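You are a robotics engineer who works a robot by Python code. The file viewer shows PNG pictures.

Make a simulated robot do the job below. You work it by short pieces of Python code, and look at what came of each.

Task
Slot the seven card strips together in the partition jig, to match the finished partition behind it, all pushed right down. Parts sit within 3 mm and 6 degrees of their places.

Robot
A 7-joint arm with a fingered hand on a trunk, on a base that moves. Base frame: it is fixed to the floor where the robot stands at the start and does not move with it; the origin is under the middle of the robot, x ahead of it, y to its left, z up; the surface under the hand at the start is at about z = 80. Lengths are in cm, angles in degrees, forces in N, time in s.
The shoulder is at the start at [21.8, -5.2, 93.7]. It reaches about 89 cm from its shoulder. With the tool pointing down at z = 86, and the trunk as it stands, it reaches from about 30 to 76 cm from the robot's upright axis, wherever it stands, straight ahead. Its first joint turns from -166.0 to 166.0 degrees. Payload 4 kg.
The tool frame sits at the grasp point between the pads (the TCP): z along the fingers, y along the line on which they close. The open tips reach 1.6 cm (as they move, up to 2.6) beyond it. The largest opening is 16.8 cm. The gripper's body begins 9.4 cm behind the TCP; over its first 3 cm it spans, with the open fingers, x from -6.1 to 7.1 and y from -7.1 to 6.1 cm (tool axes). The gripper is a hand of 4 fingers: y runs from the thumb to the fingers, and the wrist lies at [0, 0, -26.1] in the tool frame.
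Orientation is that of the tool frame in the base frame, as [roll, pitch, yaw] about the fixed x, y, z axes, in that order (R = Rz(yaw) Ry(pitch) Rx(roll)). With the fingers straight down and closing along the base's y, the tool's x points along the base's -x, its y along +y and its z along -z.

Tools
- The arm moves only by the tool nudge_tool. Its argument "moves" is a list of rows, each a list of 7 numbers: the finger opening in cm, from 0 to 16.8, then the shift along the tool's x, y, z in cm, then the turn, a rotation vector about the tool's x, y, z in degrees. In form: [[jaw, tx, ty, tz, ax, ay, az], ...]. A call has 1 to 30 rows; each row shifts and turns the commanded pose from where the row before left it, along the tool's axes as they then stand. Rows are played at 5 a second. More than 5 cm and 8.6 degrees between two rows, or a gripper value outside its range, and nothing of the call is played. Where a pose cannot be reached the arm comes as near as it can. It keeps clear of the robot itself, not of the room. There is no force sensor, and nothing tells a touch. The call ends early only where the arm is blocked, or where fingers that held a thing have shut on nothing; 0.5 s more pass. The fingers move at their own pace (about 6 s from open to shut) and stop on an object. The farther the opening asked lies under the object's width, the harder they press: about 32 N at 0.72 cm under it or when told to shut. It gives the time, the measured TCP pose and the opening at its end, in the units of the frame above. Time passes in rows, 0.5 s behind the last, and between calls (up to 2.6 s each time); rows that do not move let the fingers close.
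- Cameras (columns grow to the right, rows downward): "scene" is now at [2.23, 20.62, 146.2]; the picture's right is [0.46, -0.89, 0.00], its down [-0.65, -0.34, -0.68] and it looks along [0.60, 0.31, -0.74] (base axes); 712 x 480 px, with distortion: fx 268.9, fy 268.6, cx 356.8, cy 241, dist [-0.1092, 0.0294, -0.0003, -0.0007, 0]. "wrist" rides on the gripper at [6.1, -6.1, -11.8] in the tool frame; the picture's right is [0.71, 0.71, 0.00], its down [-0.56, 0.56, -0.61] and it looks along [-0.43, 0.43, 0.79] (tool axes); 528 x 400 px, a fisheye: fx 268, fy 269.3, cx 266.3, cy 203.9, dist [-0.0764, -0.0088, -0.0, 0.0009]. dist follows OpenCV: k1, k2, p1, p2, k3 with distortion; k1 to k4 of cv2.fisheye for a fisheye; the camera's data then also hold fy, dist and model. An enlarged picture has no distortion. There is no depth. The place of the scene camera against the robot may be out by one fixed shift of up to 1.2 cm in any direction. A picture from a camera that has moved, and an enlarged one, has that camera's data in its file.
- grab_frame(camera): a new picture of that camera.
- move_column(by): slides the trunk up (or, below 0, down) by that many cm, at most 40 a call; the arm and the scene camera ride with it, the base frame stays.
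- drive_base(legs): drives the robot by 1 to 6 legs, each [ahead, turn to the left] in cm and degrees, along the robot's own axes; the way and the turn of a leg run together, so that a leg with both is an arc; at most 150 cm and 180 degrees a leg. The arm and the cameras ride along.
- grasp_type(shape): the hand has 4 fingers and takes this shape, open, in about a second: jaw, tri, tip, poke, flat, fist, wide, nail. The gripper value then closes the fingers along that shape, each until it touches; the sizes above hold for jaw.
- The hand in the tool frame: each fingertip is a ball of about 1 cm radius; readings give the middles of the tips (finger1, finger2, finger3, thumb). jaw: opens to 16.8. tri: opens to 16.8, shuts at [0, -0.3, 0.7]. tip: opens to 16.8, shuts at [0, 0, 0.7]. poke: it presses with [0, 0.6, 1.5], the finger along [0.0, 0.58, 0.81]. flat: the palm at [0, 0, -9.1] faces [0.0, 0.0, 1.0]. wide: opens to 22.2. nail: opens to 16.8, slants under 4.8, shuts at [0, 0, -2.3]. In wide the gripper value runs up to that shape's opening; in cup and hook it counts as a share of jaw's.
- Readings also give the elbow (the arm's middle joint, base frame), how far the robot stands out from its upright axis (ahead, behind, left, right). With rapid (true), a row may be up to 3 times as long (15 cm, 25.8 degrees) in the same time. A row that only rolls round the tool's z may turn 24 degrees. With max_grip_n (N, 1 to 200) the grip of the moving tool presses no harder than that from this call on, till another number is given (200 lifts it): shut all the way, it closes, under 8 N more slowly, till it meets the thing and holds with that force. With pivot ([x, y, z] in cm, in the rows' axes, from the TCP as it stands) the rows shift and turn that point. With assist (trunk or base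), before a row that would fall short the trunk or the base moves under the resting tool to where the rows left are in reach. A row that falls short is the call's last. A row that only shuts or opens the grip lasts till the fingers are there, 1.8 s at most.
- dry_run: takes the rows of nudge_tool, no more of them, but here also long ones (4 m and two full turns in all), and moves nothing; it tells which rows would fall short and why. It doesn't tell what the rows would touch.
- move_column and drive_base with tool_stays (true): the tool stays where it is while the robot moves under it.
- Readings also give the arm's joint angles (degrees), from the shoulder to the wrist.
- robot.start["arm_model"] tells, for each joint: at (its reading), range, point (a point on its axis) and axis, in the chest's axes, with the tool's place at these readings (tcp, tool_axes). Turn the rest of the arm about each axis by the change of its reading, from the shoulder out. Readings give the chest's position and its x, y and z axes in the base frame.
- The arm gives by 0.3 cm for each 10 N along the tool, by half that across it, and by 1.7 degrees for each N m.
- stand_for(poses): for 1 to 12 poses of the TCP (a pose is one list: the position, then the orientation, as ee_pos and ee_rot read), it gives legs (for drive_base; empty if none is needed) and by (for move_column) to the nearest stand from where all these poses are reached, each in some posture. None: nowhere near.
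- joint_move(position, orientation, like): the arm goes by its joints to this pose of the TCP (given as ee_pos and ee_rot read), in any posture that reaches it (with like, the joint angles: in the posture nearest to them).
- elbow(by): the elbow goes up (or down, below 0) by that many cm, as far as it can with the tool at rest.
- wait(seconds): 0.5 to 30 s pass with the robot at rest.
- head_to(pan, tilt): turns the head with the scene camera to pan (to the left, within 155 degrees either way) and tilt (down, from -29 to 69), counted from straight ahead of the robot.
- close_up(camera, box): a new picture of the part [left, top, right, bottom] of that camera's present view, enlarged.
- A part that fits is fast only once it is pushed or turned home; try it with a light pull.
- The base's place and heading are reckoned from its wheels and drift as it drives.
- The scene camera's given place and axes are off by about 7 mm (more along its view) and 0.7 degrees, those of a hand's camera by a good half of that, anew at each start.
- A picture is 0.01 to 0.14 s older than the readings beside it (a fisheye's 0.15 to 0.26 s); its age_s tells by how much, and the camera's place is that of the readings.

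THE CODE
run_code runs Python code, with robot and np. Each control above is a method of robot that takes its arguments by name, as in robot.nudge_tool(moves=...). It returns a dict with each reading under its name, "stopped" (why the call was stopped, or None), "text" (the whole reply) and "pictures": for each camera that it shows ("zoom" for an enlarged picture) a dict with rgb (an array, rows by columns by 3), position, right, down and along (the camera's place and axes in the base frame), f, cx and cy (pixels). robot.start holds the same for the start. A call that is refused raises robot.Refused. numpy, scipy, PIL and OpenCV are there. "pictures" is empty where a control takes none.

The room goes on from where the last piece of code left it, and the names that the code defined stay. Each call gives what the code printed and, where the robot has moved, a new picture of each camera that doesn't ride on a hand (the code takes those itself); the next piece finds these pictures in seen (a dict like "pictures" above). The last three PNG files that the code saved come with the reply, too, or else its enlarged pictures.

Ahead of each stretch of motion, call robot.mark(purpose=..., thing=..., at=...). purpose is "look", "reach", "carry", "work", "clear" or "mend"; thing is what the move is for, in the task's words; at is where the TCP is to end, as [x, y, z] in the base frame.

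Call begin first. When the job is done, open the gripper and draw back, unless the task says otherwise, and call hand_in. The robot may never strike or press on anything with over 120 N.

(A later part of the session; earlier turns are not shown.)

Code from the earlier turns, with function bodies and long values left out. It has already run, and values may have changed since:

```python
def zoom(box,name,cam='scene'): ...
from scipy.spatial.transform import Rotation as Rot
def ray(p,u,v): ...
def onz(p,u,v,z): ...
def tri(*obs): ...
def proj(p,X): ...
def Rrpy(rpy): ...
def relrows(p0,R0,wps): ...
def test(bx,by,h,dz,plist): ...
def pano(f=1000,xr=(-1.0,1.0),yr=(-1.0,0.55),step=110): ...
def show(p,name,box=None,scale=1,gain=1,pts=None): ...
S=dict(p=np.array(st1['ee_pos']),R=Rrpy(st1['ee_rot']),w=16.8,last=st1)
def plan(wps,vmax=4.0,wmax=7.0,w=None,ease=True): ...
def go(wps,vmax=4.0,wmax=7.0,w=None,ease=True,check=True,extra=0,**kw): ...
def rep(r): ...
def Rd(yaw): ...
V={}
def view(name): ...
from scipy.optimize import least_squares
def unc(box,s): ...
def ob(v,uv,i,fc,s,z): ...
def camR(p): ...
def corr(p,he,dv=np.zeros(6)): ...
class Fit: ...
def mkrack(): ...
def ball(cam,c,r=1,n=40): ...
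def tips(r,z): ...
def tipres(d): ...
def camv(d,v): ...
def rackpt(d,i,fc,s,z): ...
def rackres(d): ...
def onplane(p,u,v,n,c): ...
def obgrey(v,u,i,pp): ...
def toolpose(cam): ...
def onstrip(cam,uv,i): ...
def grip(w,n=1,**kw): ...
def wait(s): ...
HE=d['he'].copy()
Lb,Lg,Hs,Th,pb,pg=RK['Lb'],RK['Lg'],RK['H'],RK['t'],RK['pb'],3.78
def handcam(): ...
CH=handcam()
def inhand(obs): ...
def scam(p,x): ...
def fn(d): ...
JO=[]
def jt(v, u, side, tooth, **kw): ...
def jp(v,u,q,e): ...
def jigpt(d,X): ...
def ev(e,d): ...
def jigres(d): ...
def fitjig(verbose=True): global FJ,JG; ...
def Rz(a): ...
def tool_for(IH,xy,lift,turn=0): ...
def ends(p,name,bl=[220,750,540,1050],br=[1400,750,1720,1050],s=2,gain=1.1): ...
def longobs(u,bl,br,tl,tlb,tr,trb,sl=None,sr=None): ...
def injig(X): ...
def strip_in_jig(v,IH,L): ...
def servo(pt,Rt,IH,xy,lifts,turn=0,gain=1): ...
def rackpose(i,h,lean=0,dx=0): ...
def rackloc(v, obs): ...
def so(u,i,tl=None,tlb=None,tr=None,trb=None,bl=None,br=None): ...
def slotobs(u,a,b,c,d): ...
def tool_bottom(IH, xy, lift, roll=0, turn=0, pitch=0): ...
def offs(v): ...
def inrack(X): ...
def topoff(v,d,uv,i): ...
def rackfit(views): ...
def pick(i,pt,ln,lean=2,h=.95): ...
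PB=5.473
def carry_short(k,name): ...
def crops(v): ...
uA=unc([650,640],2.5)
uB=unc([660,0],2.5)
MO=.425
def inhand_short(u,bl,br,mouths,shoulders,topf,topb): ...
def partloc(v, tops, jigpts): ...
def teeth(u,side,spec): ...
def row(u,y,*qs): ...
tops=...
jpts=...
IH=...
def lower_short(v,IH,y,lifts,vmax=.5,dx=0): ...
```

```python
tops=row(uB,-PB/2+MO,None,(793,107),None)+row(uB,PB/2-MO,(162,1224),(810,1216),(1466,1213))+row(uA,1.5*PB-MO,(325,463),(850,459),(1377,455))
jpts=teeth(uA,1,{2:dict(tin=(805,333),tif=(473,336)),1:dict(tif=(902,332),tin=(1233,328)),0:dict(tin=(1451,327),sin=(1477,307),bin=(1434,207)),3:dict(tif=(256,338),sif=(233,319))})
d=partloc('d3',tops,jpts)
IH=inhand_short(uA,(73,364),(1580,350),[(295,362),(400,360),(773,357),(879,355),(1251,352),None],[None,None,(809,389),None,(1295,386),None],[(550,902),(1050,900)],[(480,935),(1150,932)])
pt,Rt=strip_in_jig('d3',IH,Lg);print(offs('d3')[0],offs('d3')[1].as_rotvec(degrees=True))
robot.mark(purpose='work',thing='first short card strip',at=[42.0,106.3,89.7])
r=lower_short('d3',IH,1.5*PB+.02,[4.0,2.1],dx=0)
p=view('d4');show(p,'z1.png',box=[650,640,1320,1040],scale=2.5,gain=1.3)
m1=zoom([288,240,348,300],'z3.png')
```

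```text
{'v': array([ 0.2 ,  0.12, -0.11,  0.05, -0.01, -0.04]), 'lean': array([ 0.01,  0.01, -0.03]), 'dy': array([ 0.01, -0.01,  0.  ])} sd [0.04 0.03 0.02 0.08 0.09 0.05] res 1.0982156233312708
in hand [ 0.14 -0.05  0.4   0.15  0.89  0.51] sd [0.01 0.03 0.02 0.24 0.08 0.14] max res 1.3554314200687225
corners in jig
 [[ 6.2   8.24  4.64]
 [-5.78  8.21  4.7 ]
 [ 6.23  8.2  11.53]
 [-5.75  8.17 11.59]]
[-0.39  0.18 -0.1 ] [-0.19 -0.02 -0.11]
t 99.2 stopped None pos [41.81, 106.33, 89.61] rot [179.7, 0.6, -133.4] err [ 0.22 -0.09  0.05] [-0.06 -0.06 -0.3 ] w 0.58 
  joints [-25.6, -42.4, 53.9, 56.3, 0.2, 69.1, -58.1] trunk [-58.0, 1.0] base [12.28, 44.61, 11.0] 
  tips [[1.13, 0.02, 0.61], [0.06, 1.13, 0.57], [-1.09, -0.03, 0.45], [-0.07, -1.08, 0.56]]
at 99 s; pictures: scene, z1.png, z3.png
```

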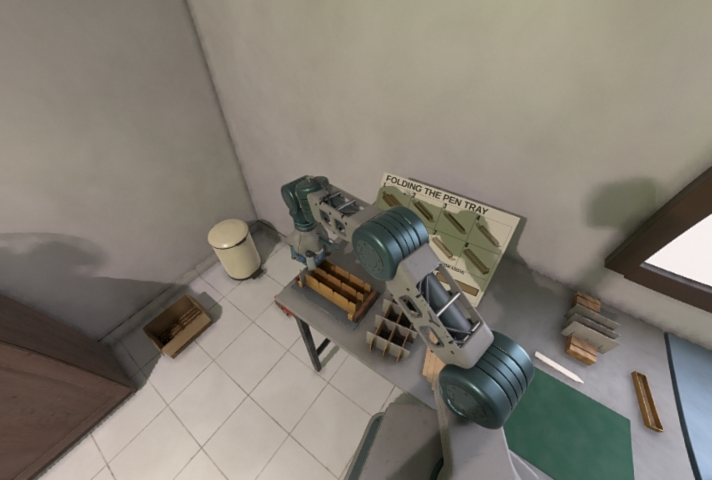

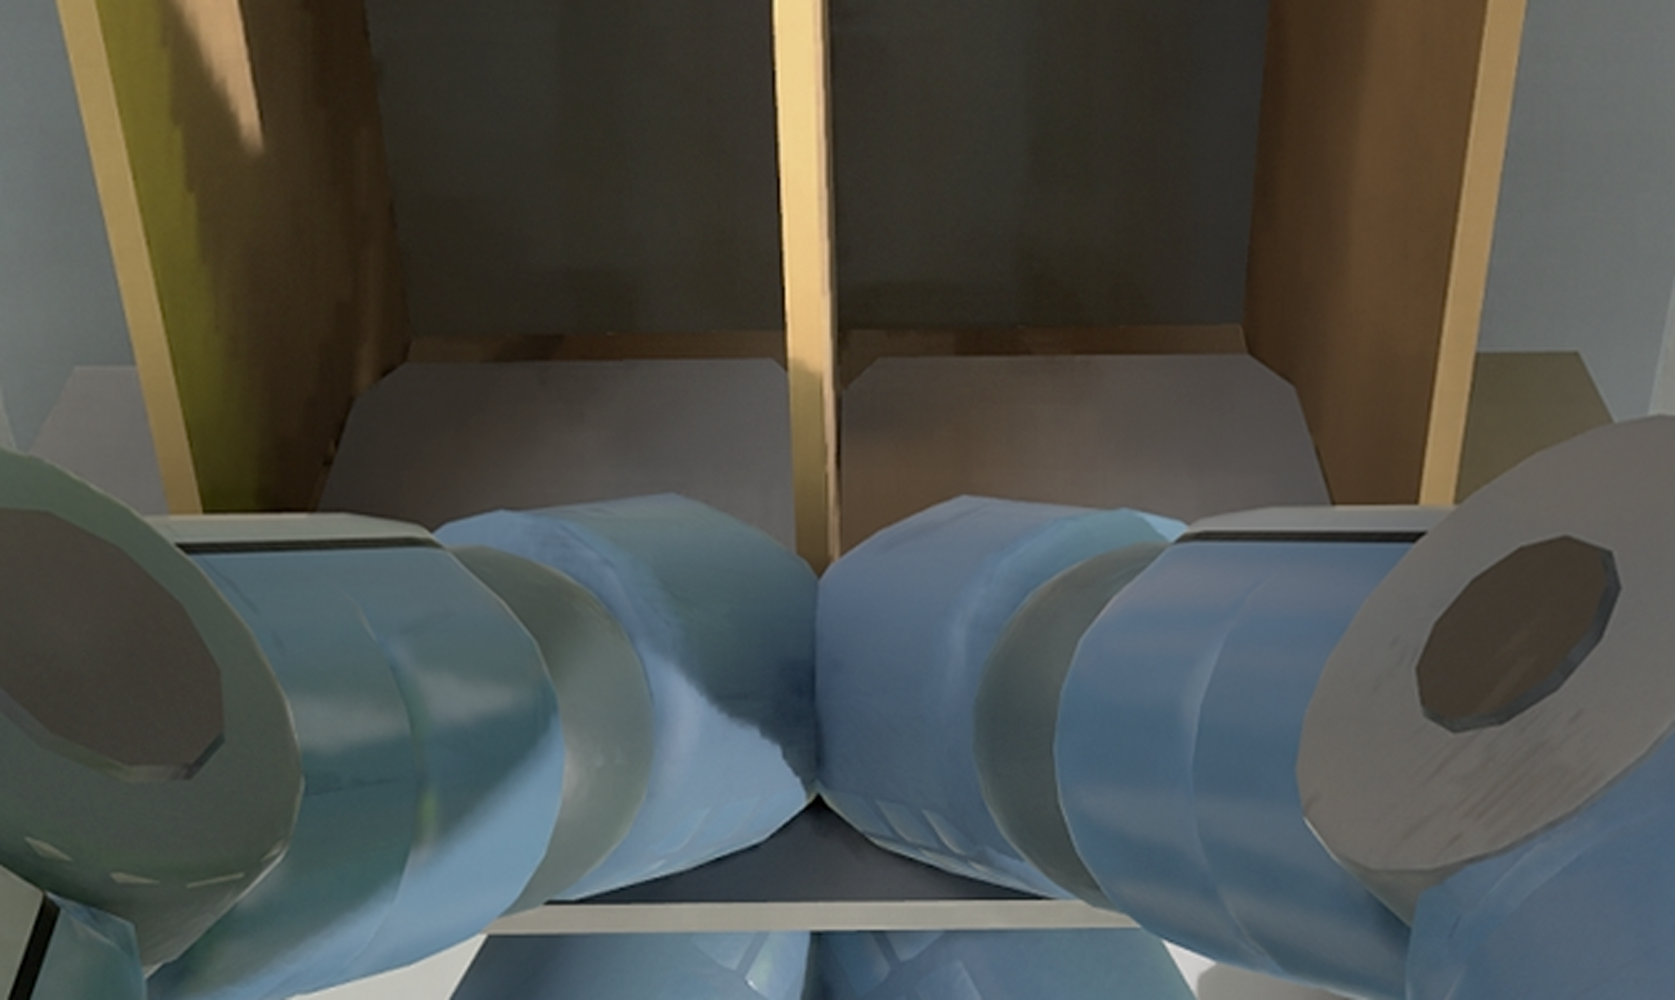

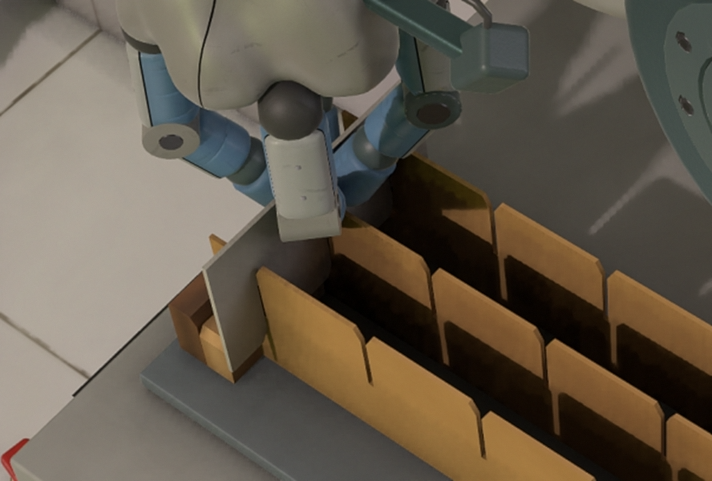

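```python
robot.mark(purpose='clear',thing='first short card strip',at=[42.0,106.3,89.7])
r=grip(2.6)
p=view('d5');show(p,'z1.png',box=[500,400,1500,1200],scale=1.5,gain=1.3)
m1=zoom([288,240,348,300],'z3.png')
```

```text
t 100.5 stopped None pos [41.81, 106.34, 89.62] rot [179.7, 0.7, -133.4] err [ 0.22 -0.08  0.06] [ 0.01 -0.13 -0.3 ] w 2.8 
  joints [-25.6, -42.4, 53.9, 56.3, 0.2, 69.1, -58.1] trunk [-58.0, 1.0] base [12.28, 44.61, 11.0] 
  tips [[2.24, 0.03, 0.6], [0.0, 2.33, 0.62], [-2.27, -0.03, 0.67], [-0.03, -2.31, 0.56]]
at 100 s; pictures: scene, z1.png, z3.png
```

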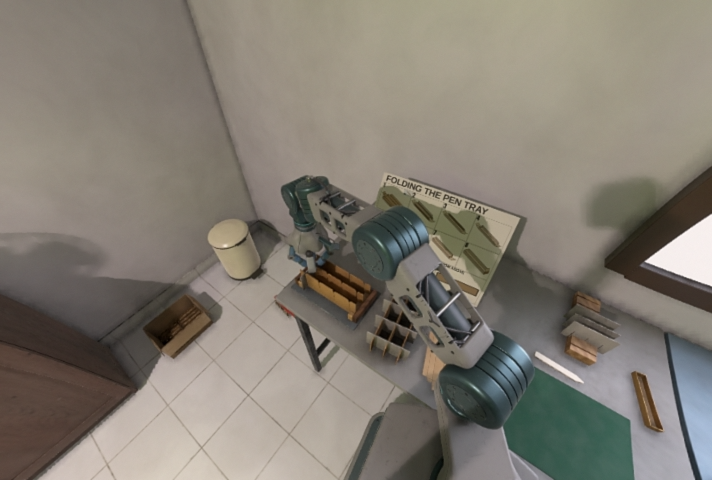

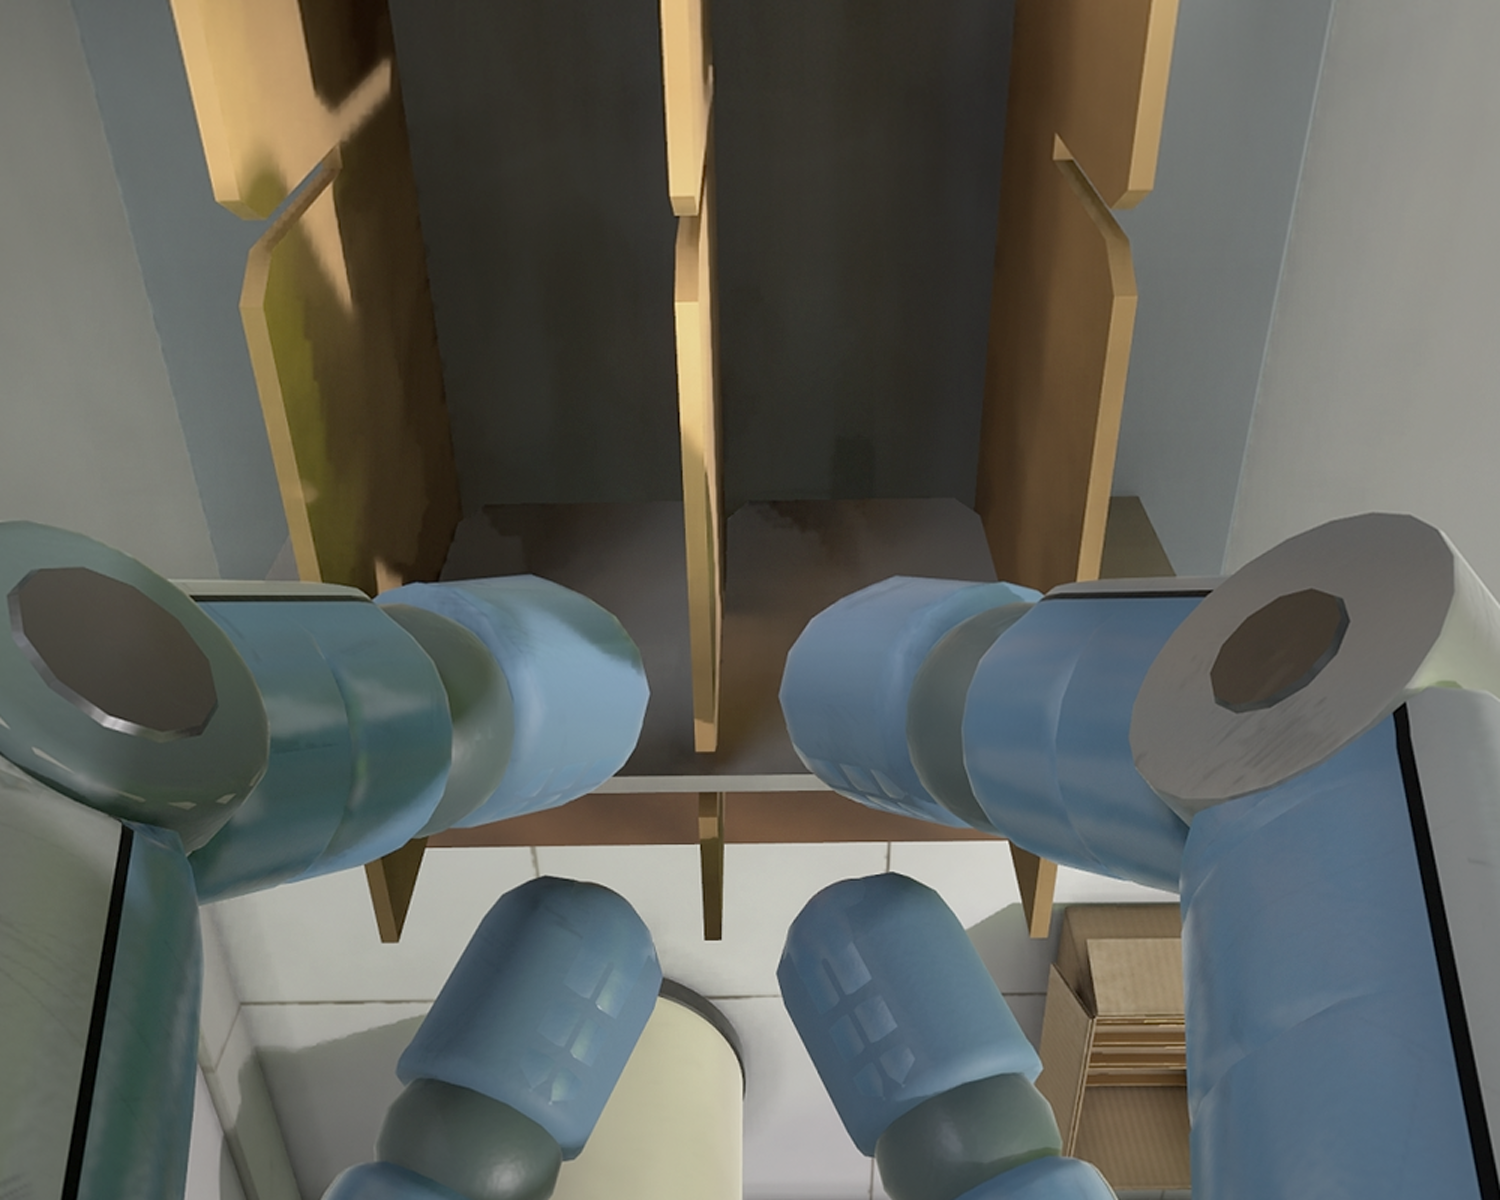

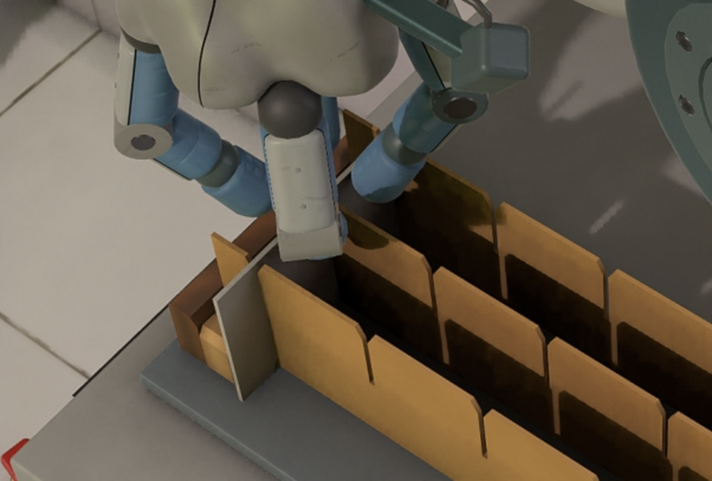

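```python
u=unc([500,400],1.5)
tops=row(u,PB/2-MO,(228,202),(683,197),(1141,190))+row(u,PB/2+MO,(252,307),(687,302),(1126,296))+row(u,1.5*PB-MO,None,(705,751),None)+row(u,Lb,(390,942),(712,940),(1039,938))
d=partloc('d5',tops,[])
def onrow(v,uv,y):
    jy=Rz(JG['jyaw']).apply([0,1,0]);return injig(onplane(corr(V[v],HE,JG[v]),*uv,jy,jy@JG['jo']+y))
y=1.5*PB
print('top',onrow('d5',u(640,776),y-Th/2),onrow('d5',u(790,774),y-Th/2),onrow('d5',u(720,792),y+Th/2),'bottom',onrow('d5',u(1139,496),y-Th/2),onrow('d5',u(484,504),y-Th/2),onrow('d5',u(954,498),y-Th/2))
```

```text
{'v': array([ 0.05, -0.05,  0.02, -0.  , -0.07,  0.02]), 'lean': array([-0.02, -0.  , -0.01]), 'dy': array([ 0.01,  0.  , -0.01])} sd [0.08 0.02 0.03 0.1  0.11 0.05] res 0.6513179036912788
top [0.71 8.1  6.89] [-0.9   8.1   6.89] [-0.15  8.32  6.9 ] bottom [-6.04  8.1  -0.1 ] [ 3.36  8.1  -0.14] [-3.4   8.1  -0.12]
at 100 s; pictures: none, as the robot has not moved
```

```python
def to_rack(i,ln,name):
    robot.mark(purpose='reach',thing=name,at=list(map(float,rackpose(i,.95,0)[0])))
    pp,pR=rackpose(i,-1.8,0,ln);pp=pp+[-.1,.2,0]
    return go([(S['p']+[.2,-1.5,3.5],S['R']),([44,86,94.5],Rd(212)),([51,61,94.5],Rd(175)),(pp+[-3,4.5,2.7],pR),(pp,pR)],vmax=4)
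r=to_rack(1,.3,'second short card strip')
p=view('e0');show(p,'z1.png',box=[400,500,1600,1250],gain=1.3)
m1=zoom([288,245,388,330],'z2.png')
```

```text
t 105.5 stopped None pos [71.79, 29.16, 90.45] rot [-179.9, -0.1, 137.8] err [ 0.14 -0.05 -0.15] [-0.01  0.14  0.06] w 2.7 
  joints [54.3, -36.3, 30.3, 95.3, 0.1, 54.6, -55.0] trunk [-58.0, 1.0] base [12.28, 44.61, 11.0] 
  tips [[2.32, 0.01, 0.72], [0.0, 2.33, 0.62], [-2.27, -0.03, 0.67], [-0.03, -2.31, 0.56]]
at 105 s; pictures: scene, z1.png, z2.png
```

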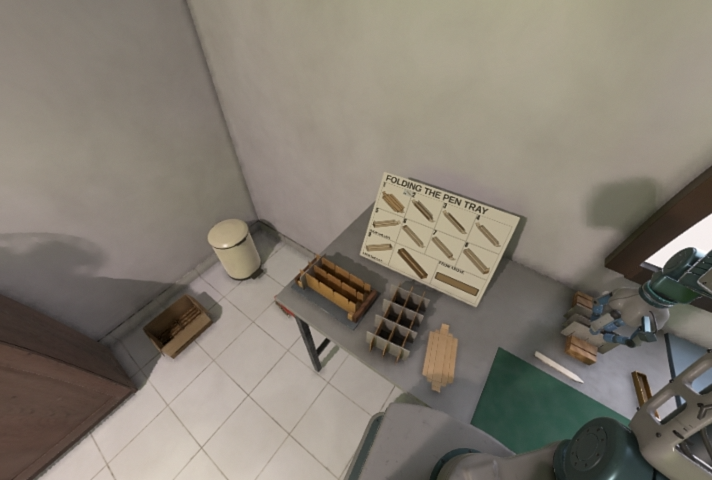

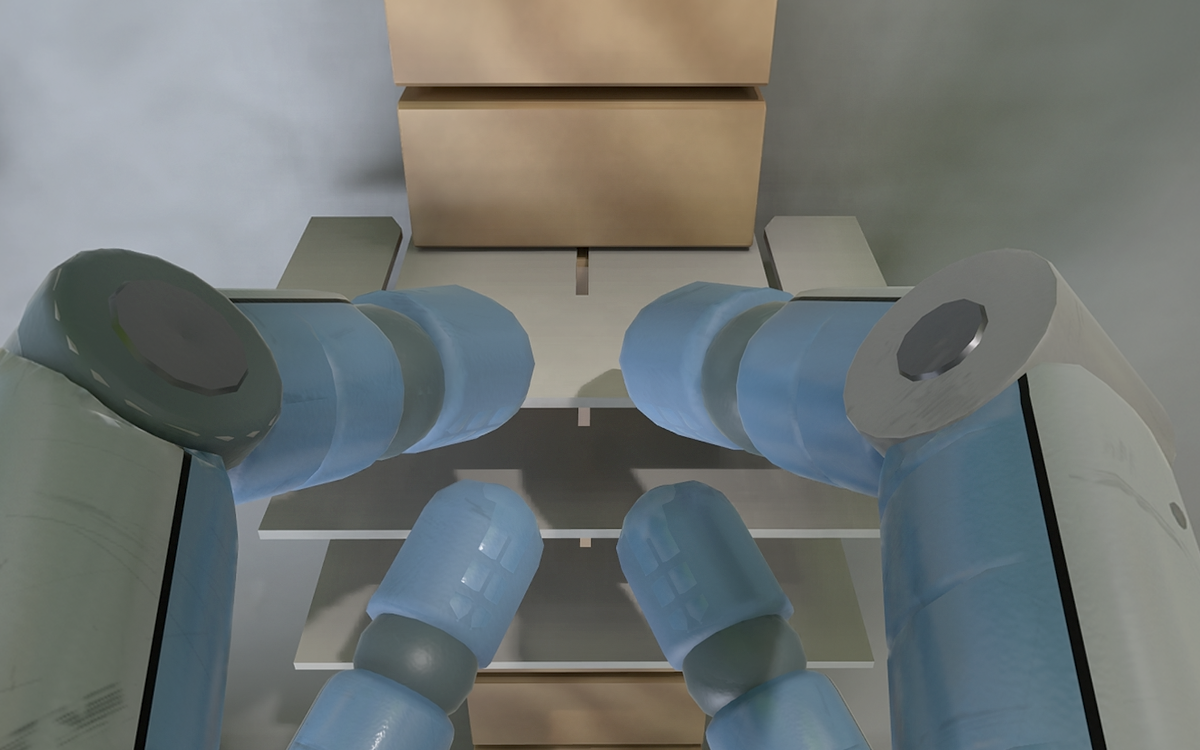

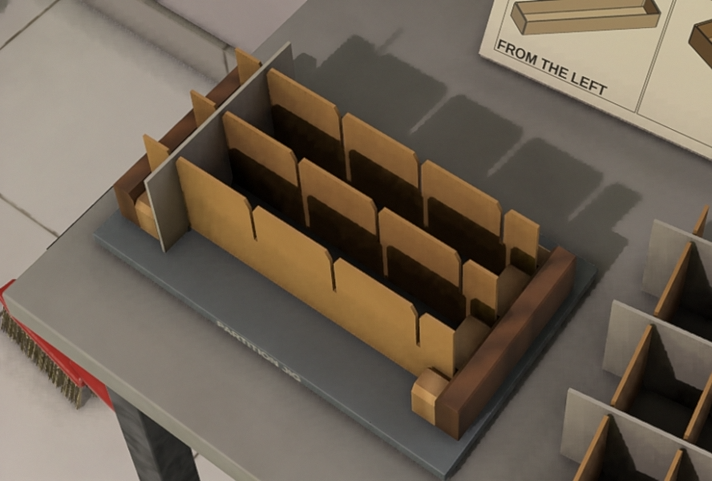

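```python
u=unc([400,500],1)
pt,Rt,d=rackloc('e0',so(u,1,bl=(311,217),br=(855,216))+so(u,2,tl=(257,531),tlb=(259,539))+so(u,3,(293,663),(295,669),(875,661),(873,667))+[(u(582,295),1,-1,0,3.5),(u(584,426),2,-1,0,3.5)])
ln=topoff('e0',d,u(570,408),1);print('lean',ln);assert np.abs(d['v'][:3]).max()<.3
r=pick(1,pt,ln-.08,lean=0,h=.85)
p=view('e1');show(p,'z1.png',box=[400,500,1600,1250],gain=1.3)
```

```text
dv [-0.06 -0.1   0.01  0.04  0.03 -0.05] lean [-0.    0.27 -0.02  0.31  0.   -0.   -0.  ] dy [ 0. -0.  0.  0.  0.  0.  0.] res 1.3841662115410145 
tool [71.62 29.   90.57] [0.01 0.23 2.71] cmd [71.65 29.21 90.6 ]
lean 0.3208871510029563
shift [-0.03  0.01 -2.62]
t 106.7 stopped None pos [71.65, 29.05, 87.98] rot [-179.9, 0.0, 137.8] err [ 0.03 -0.17  0.  ] [-0.07  0.07  0.06] w 2.7 
  joints [54.3, -36.4, 33.0, 96.7, 0.2, 50.4, -54.9] trunk [-58.0, 1.0] base [12.28, 44.61, 11.0] 
  tips [[2.32, 0.01, 0.72], [0.0, 2.33, 0.62], [-2.27, -0.03, 0.67], [-0.03, -2.31, 0.56]]
t 108.3 stopped None pos [71.64, 29.05, 87.98] rot [-179.9, 0.0, 137.8] err [ 0.02 -0.17  0.  ] [-0.07  0.07  0.06] w 0.67 
  joints [54.3, -36.4, 33.1, 96.6, 0.2, 50.4, -55.0] trunk [-58.0, 1.0] base [12.28, 44.61, 11.0] 
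  tips [[1.08, 0.0, 0.69], [-0.03, 1.01, 0.54], [-1.17, -0.03, 0.61], [0.0, -1.1, 0.46]]
at 108 s; pictures: scene, z1.png
```

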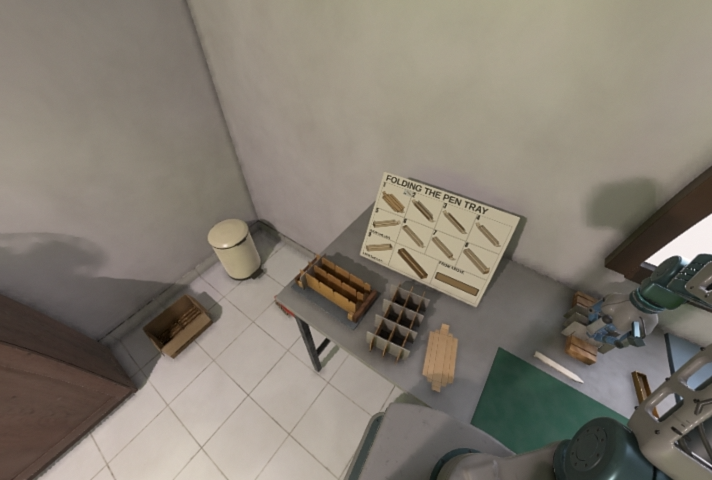

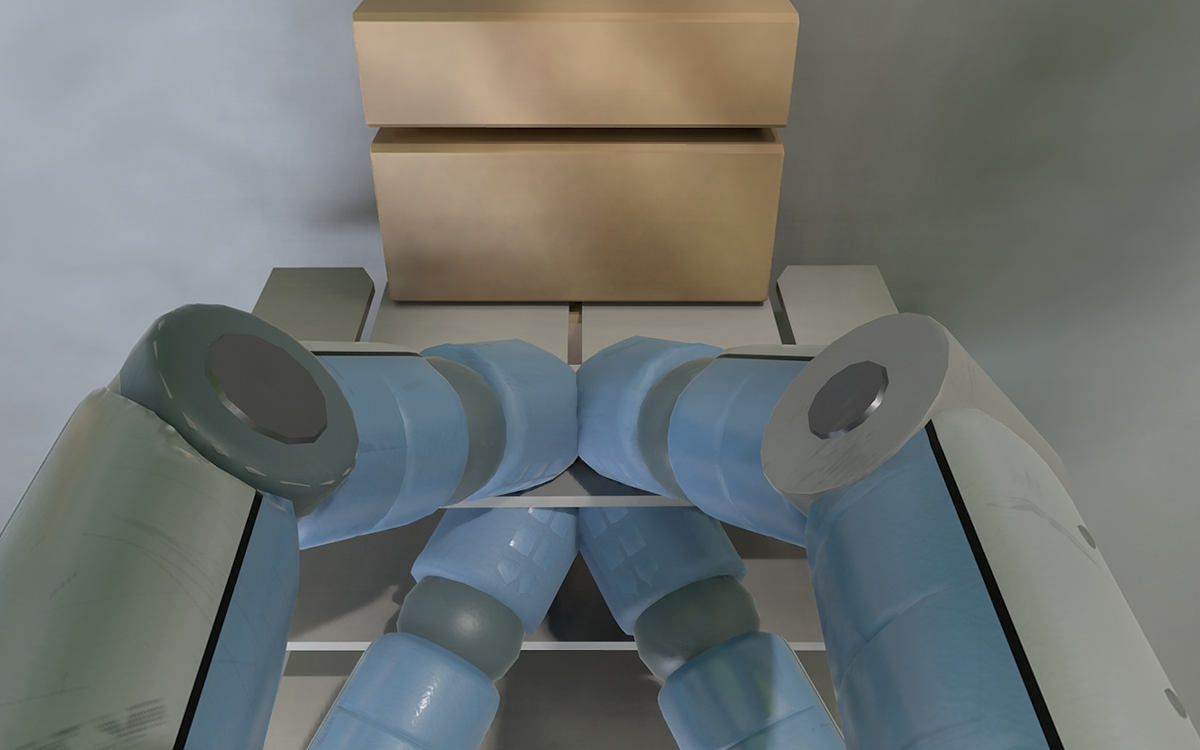

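```python
def carry_short(k,name,zt=.25):
    y=(1.5-k)*PB
    tp,tR=tool_bottom(np.array([.15,-.04,zt,0,.8,.3]),(0,y),7.8,turn=90);tp=tp+[-.25,.16,-.08]
    robot.mark(purpose='carry',thing=name,at=list(map(float,tp-[0,0,5.8])))
    p0=S['p'].copy();R0=S['R']
    r=go([(p0+[0,0,2.2],R0),(p0+[-.6,0,4.5],R0)],vmax=1.5)
    assert 0.3<r['width']<1.6 and not r['stopped']
    return go([(p0+[-6,7,9],Rz(6)*R0),([50,60,98],Rd(178)),(tp+[1,-8,2.3],Rz(-4)*tR),(tp,tR)],vmax=4)
r=carry_short(1,'second short card strip')
p=view('e2');crops('e2')
```

```text
t 109.6 stopped None pos [71.09, 29.04, 92.45] rot [-179.9, 0.0, 137.8] err [ 0.07 -0.18 -0.03] [-0.07  0.07  0.06] w 0.6 
  joints [54.2, -36.1, 27.1, 96.5, 0.2, 56.6, -55.2] trunk [-58.0, 1.0] base [12.28, 44.61, 11.0] 
  tips [[1.08, 0.0, 0.69], [-0.03, 1.01, 0.54], [-1.17, -0.03, 0.61], [0.02, -1.06, 0.55]]
t 114.3 stopped None pos [42.08, 100.92, 95.54] rot [179.4, 0.5, -132.9] err [0.1  0.01 0.11] [-0.02  0.07 -0.12] w 0.63 
  joints [-15.6, -52.6, 40.9, 67.2, -1.0, 71.1, -57.2] trunk [-58.0, 1.0] base [12.28, 44.61, 11.0] 
  tips [[1.08, 0.0, 0.69], [-0.03, 1.01, 0.54], [-1.17, -0.03, 0.61], [0.09, -1.02, 0.54]]
at 114 s; pictures: scene, z1.png, z2.png
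```

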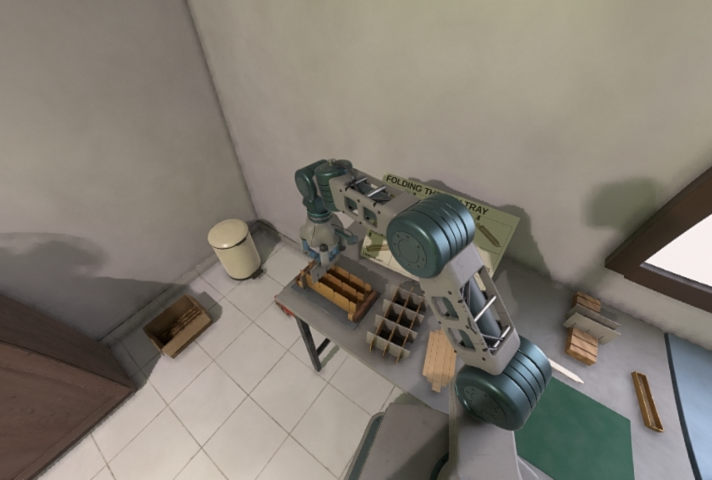

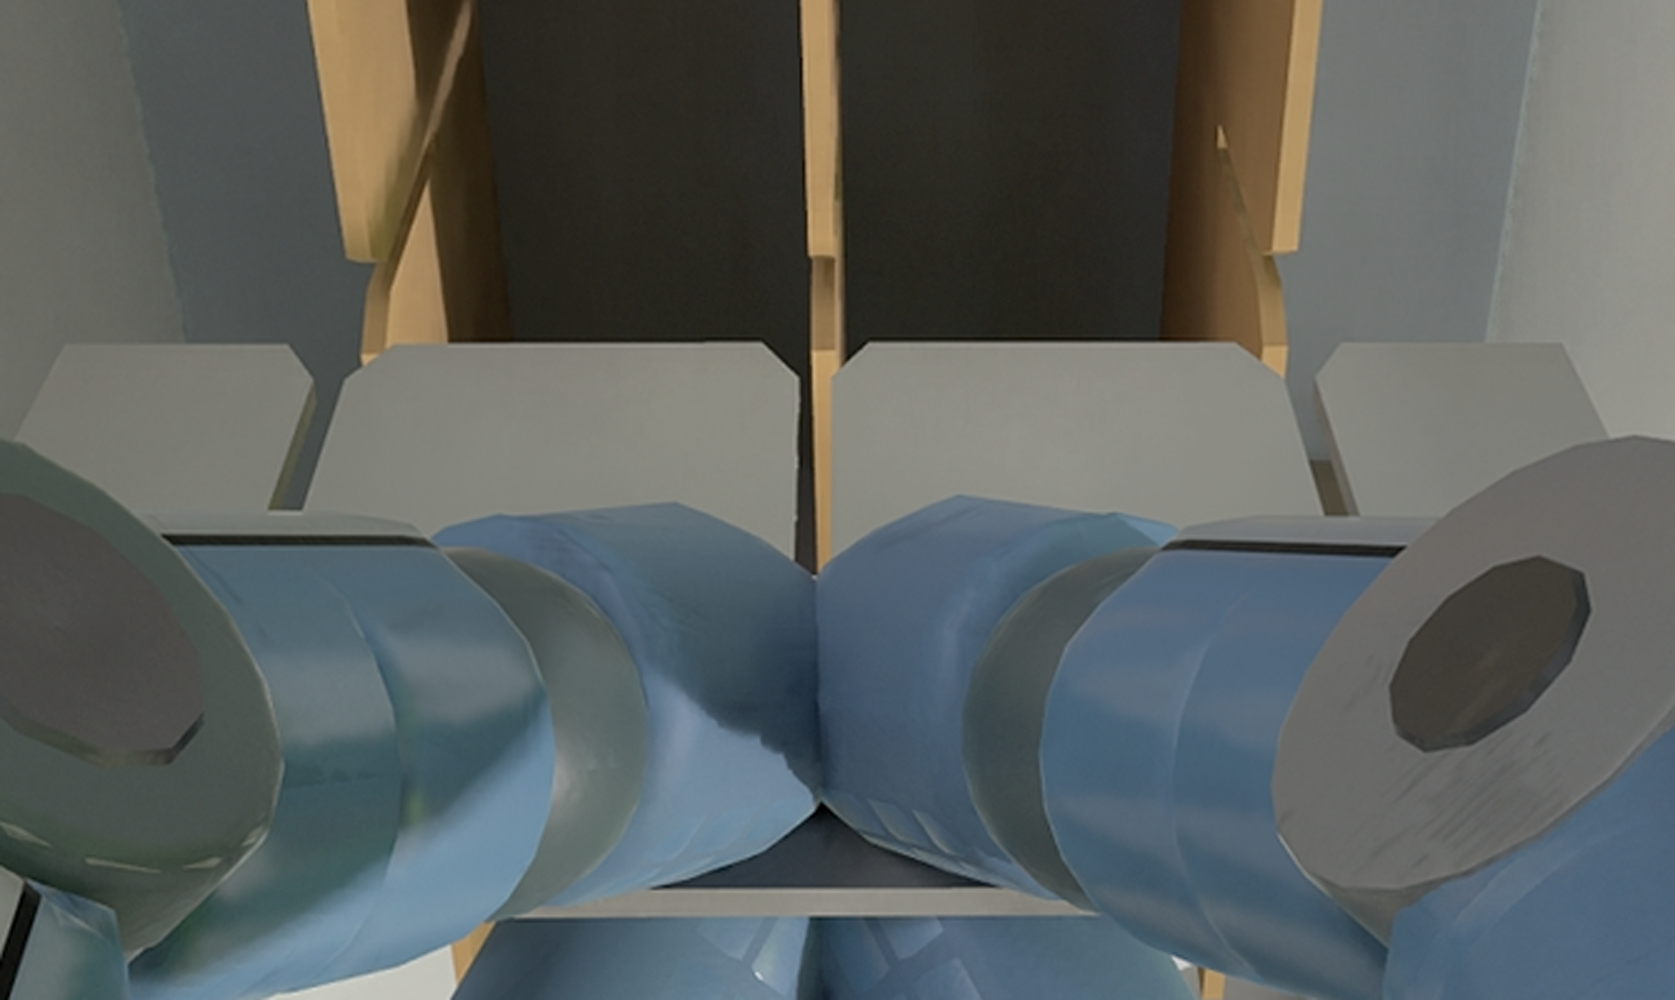

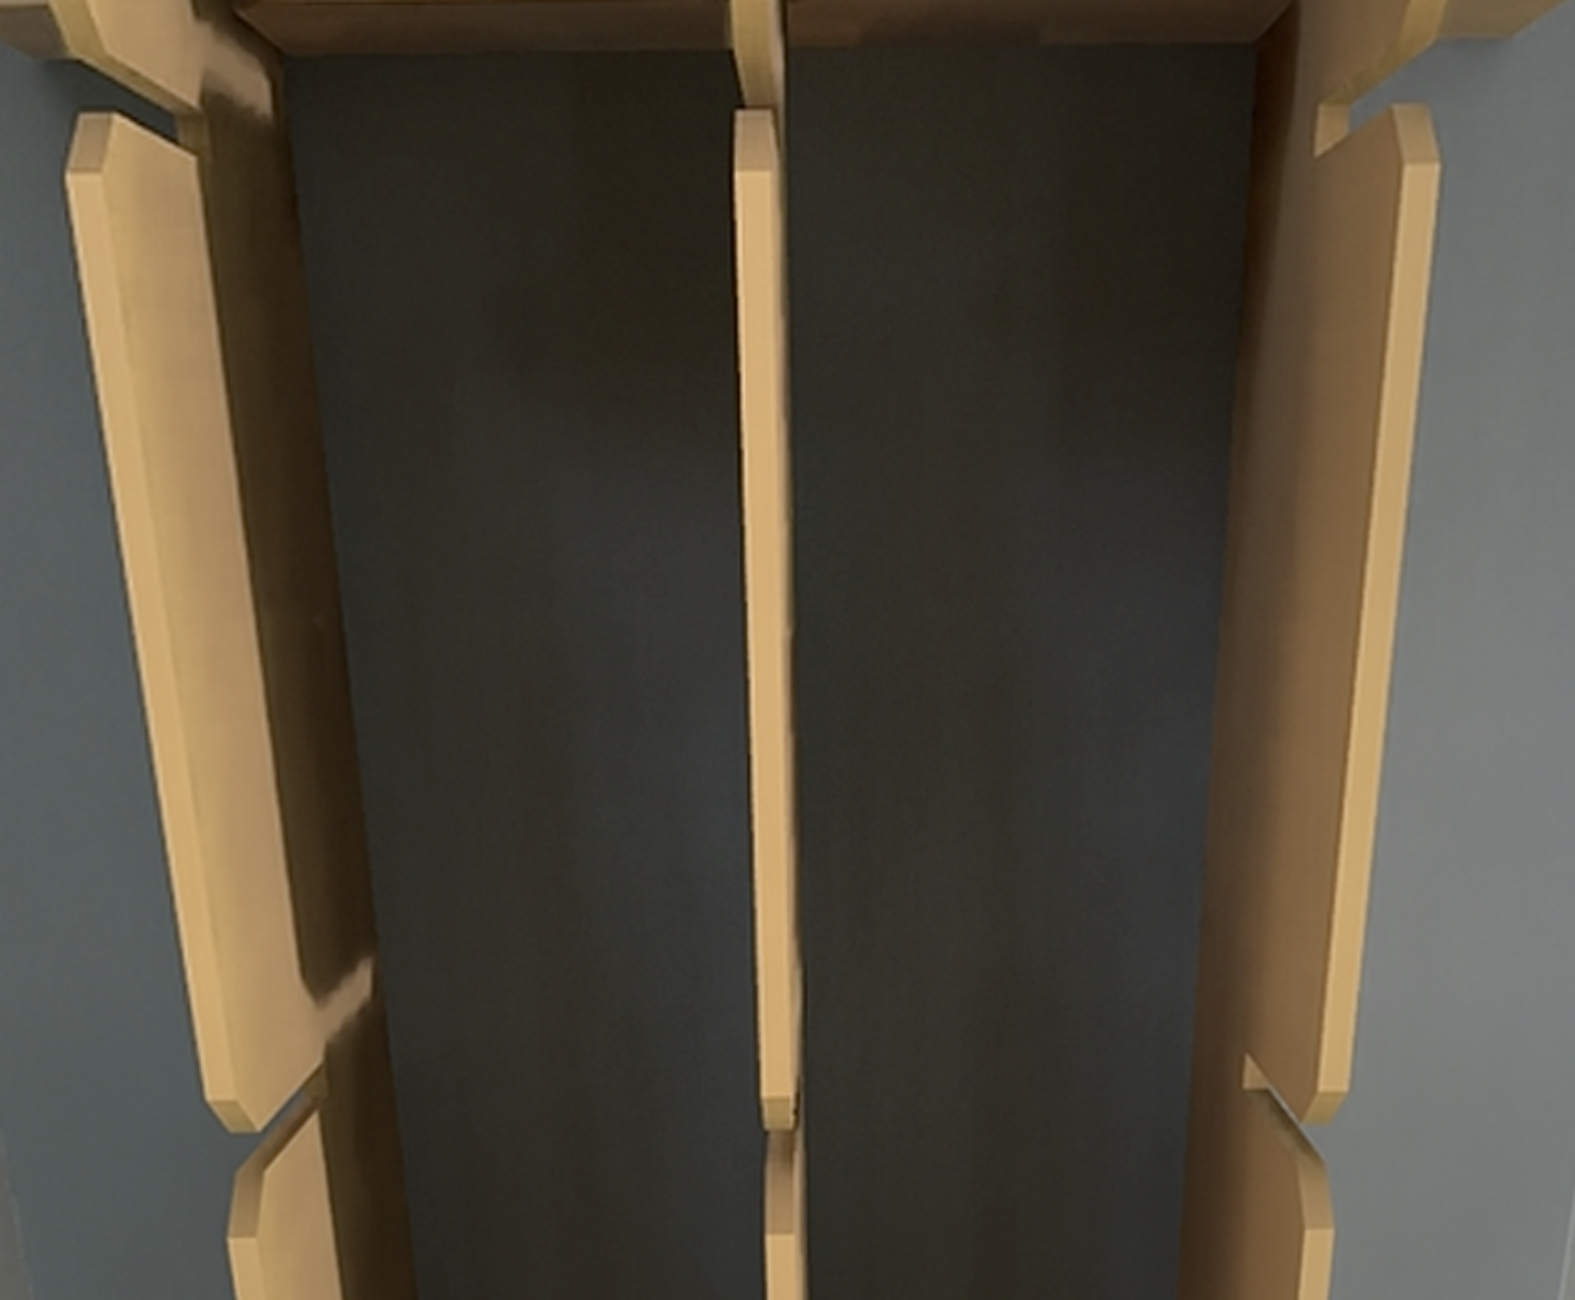

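```python
y=.5*PB
tops=row(uB,y-2*PB+MO,(85,174),(752,170),(1421,163))+row(uB,y-PB-MO,(223,1100),(777,1097),(1333,1091))+row(uB,y-PB+MO,(243,1237),(780,1233),(1319,1228))+row(uA,y-MO,(357,259),(820,255),(1284,251))+row(uA,y+MO,(372,353),(823,349),(1274,345))
jpts=[(uB(1314,157),[-pg+Th/2,y-2*PB+.125,3.41]),(uB(1246,1054),[-pg+Th/2,y-PB-.125,3.41]),(uA(1219,124),[-pg+Th/2,y-.125,3.41])]+teeth(uB,-1,{0:dict(bin=(1515,37))})
d=partloc('e2',tops,jpts)
IH=inhand_short(uA,(65,345),(1563,343),[(287,345),(392,344),(762,342),(867,342),(1235,342),(1341,342)],[(314,380),(346,379),(799,377),(833,377),(1282,377),(1315,377)],[(650,888),(1000,887)],[(500,919),(1100,915)])
pt,Rt=strip_in_jig('e2',IH,Lg);print(offs('e2')[0],offs('e2')[1].as_rotvec(degrees=True))
assert np.abs((tool_bottom(IH,(0,y),7.8,turn=90)[0]-pt)).max()<.4
r=lower_short('e2',IH,y+.01,[7.0,4.4],dx=-.07)
p=view('e3');crops('e3')
```

```text
{'v': array([-0.05,  0.04, -0.02, -0.16, -0.05, -0.21]), 'lean': array([ 0.  , -0.01, -0.03]), 'dy': array([-0.  , -0.01, -0.03])} sd [0.04 0.03 0.01 0.07 0.09 0.04] res 0.8053736566471343
in hand [ 0.18 -0.06  0.21 -0.48  1.41 -0.23] sd [0.01 0.03 0.02 0.22 0.07 0.12] max res 1.0080738643531504
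corners in jig
 [[ 6.02  2.68  7.81]
 [-5.96  2.83  7.74]
 [ 5.98  2.76 14.71]
 [-6.    2.91 14.64]]
[-0.21  0.09 -0.09] [ 0.06 -0.13  0.19]
t 116.4 stopped None pos [42.19, 100.75, 92.31] rot [178.7, 0.7, -132.3] err [ 0.26 -0.07  0.26] [-0.05  0.08 -0.24] w 0.6 
  joints [-14.0, -54.2, 43.1, 70.3, -1.7, 65.3, -57.1] trunk [-58.0, 1.0] base [12.28, 44.61, 11.0] 
  tips [[1.08, 0.0, 0.69], [-0.03, 1.01, 0.54], [-1.17, -0.03, 0.61], [0.09, -1.02, 0.54]]
at 116 s; pictures: scene, z1.png, z2.png
```

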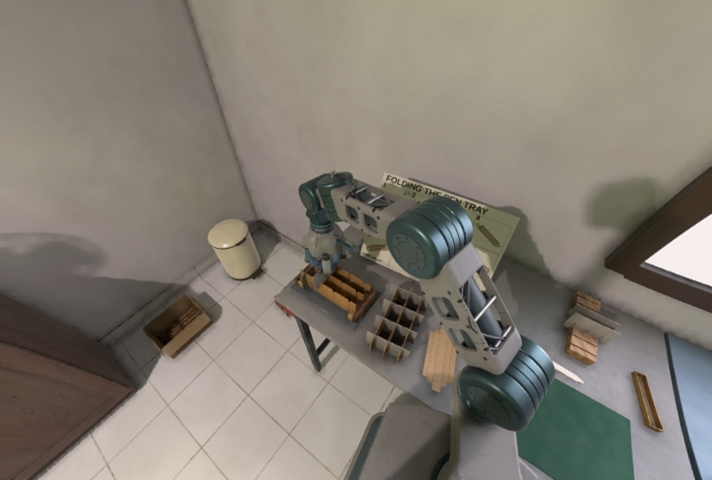

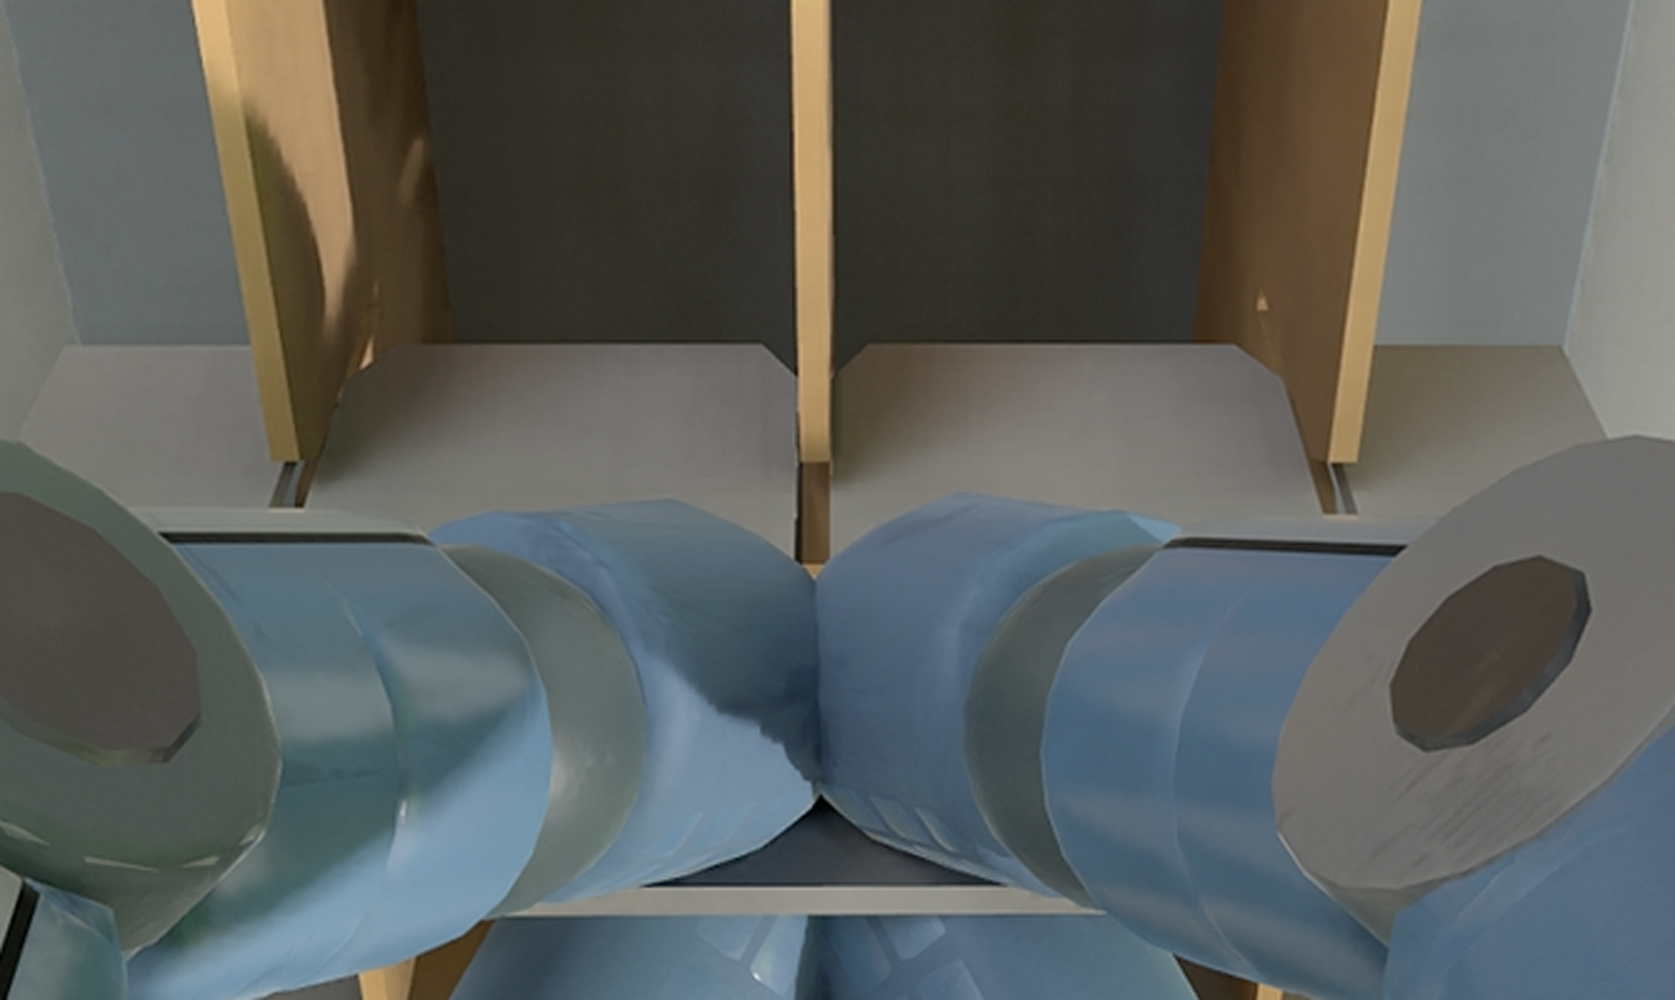

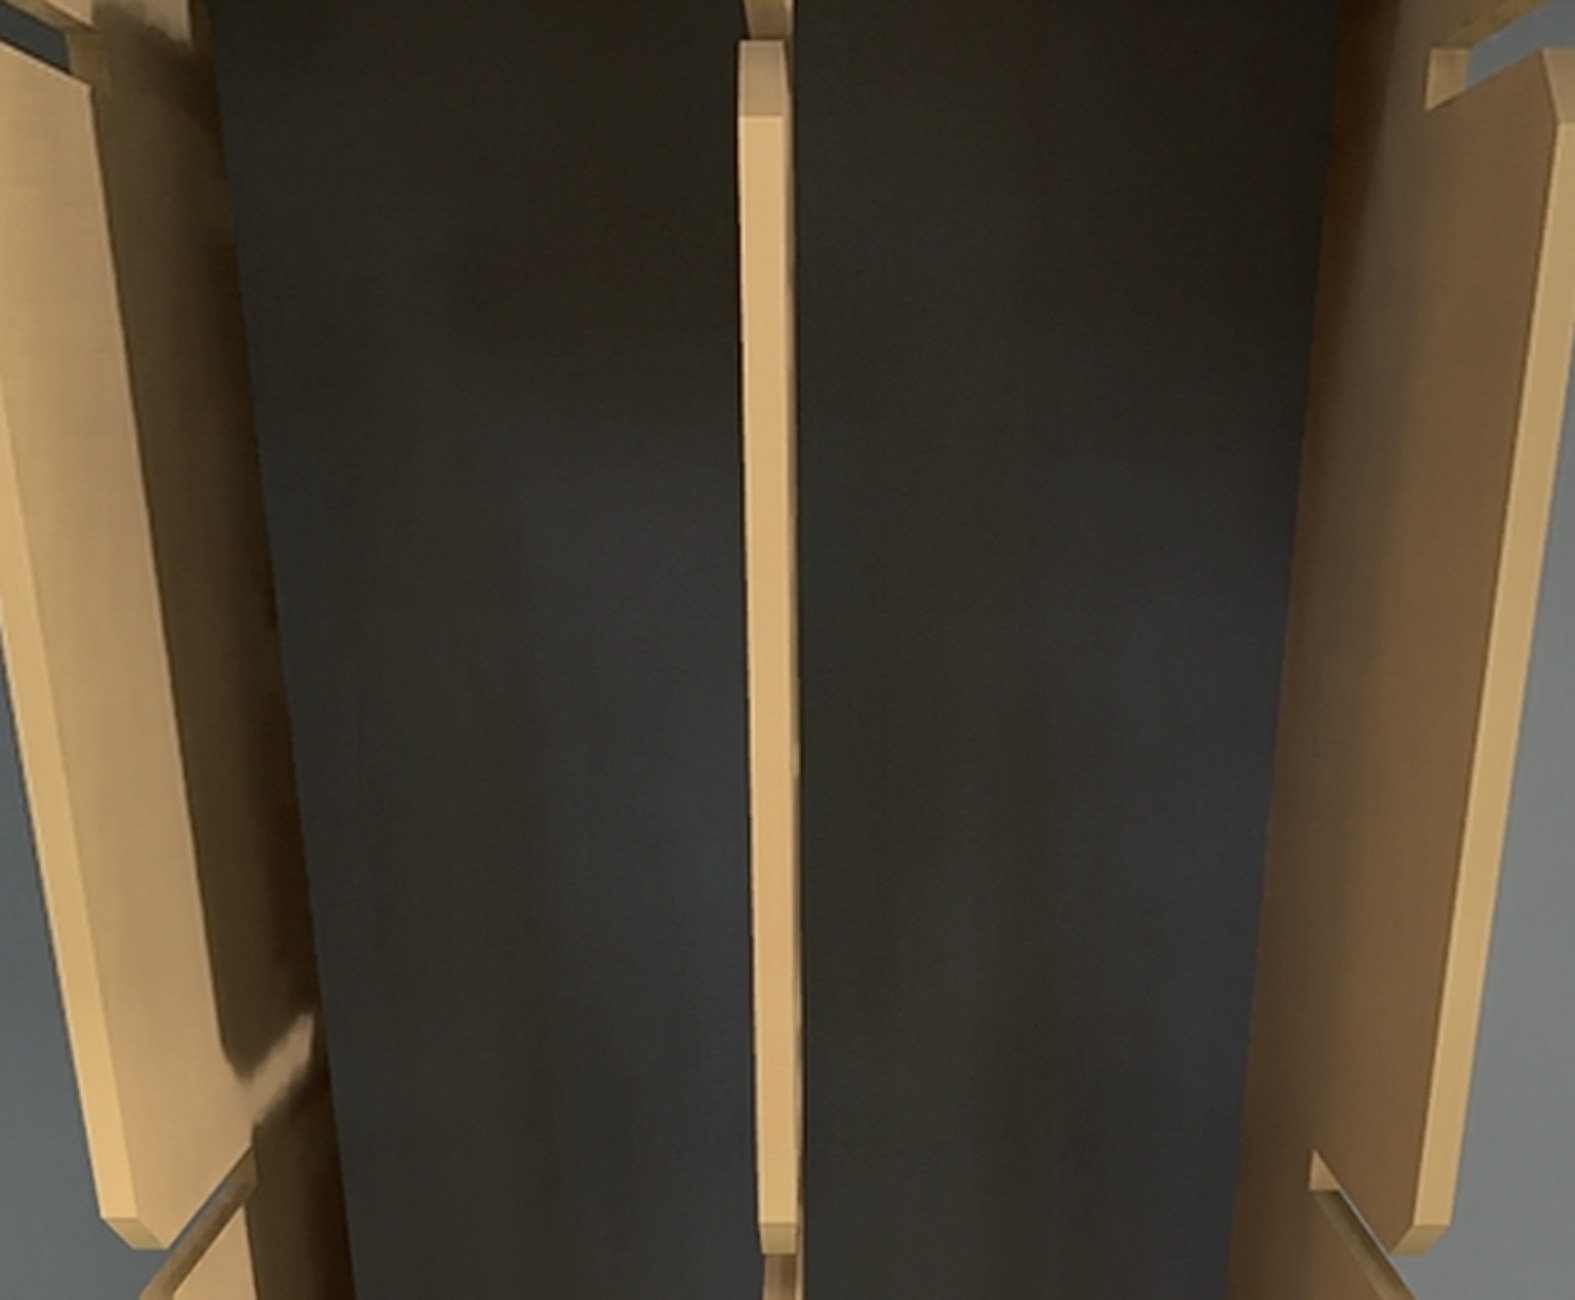

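```python
def finish_short(name,dz,dxy=(0,0)):
    robot.mark(purpose='work',thing=name,at=list(map(float,S['p']+[dxy[0],dxy[1],-dz])))
    p0=S['p'].copy()
    r=go([(p0+[dxy[0],dxy[1],-.6],S['R']),(p0+[dxy[0],dxy[1],-dz],S['R'])],vmax=.6)
    assert r['ee_pos'][2]-S['p'][2]<.45
    robot.mark(purpose='clear',thing=name,at=list(map(float,S['p'])))
    return grip(2.6)
r=finish_short('second short card strip',2.7)
p=view('e5');show(p,'z1.png',box=[500,400,1500,1200],scale=1.5,gain=1.3)
m1=zoom([292,245,362,315],'z3.png')
```

```text
t 118.1 stopped None pos [42.09, 100.76, 89.53] rot [178.7, 0.7, -132.3] err [ 0.16 -0.06  0.18] [-0.05  0.08 -0.24] w 0.6 
  joints [-13.6, -54.8, 45.6, 71.7, -1.5, 61.5, -57.2] trunk [-58.0, 1.0] base [12.28, 44.61, 11.0] 
  tips [[1.08, 0.0, 0.69], [-0.03, 1.01, 0.54], [-1.17, -0.03, 0.61], [0.09, -1.02, 0.54]]
t 119.3 stopped None pos [42.1, 100.76, 89.55] rot [178.6, 0.8, -132.4] err [ 0.17 -0.06  0.2 ] [ 0.09  0.09 -0.34] w 2.78 
  joints [-13.6, -54.8, 45.5, 71.7, -1.5, 61.5, -57.2] trunk [-58.0, 1.0] base [12.28, 44.61, 11.0] 
  tips [[2.24, 0.0, 0.6], [0.04, 2.29, 0.58], [-2.26, -0.03, 0.66], [-0.04, -2.3, 0.66]]
at 119 s; pictures: scene, z1.png, z3.png
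```

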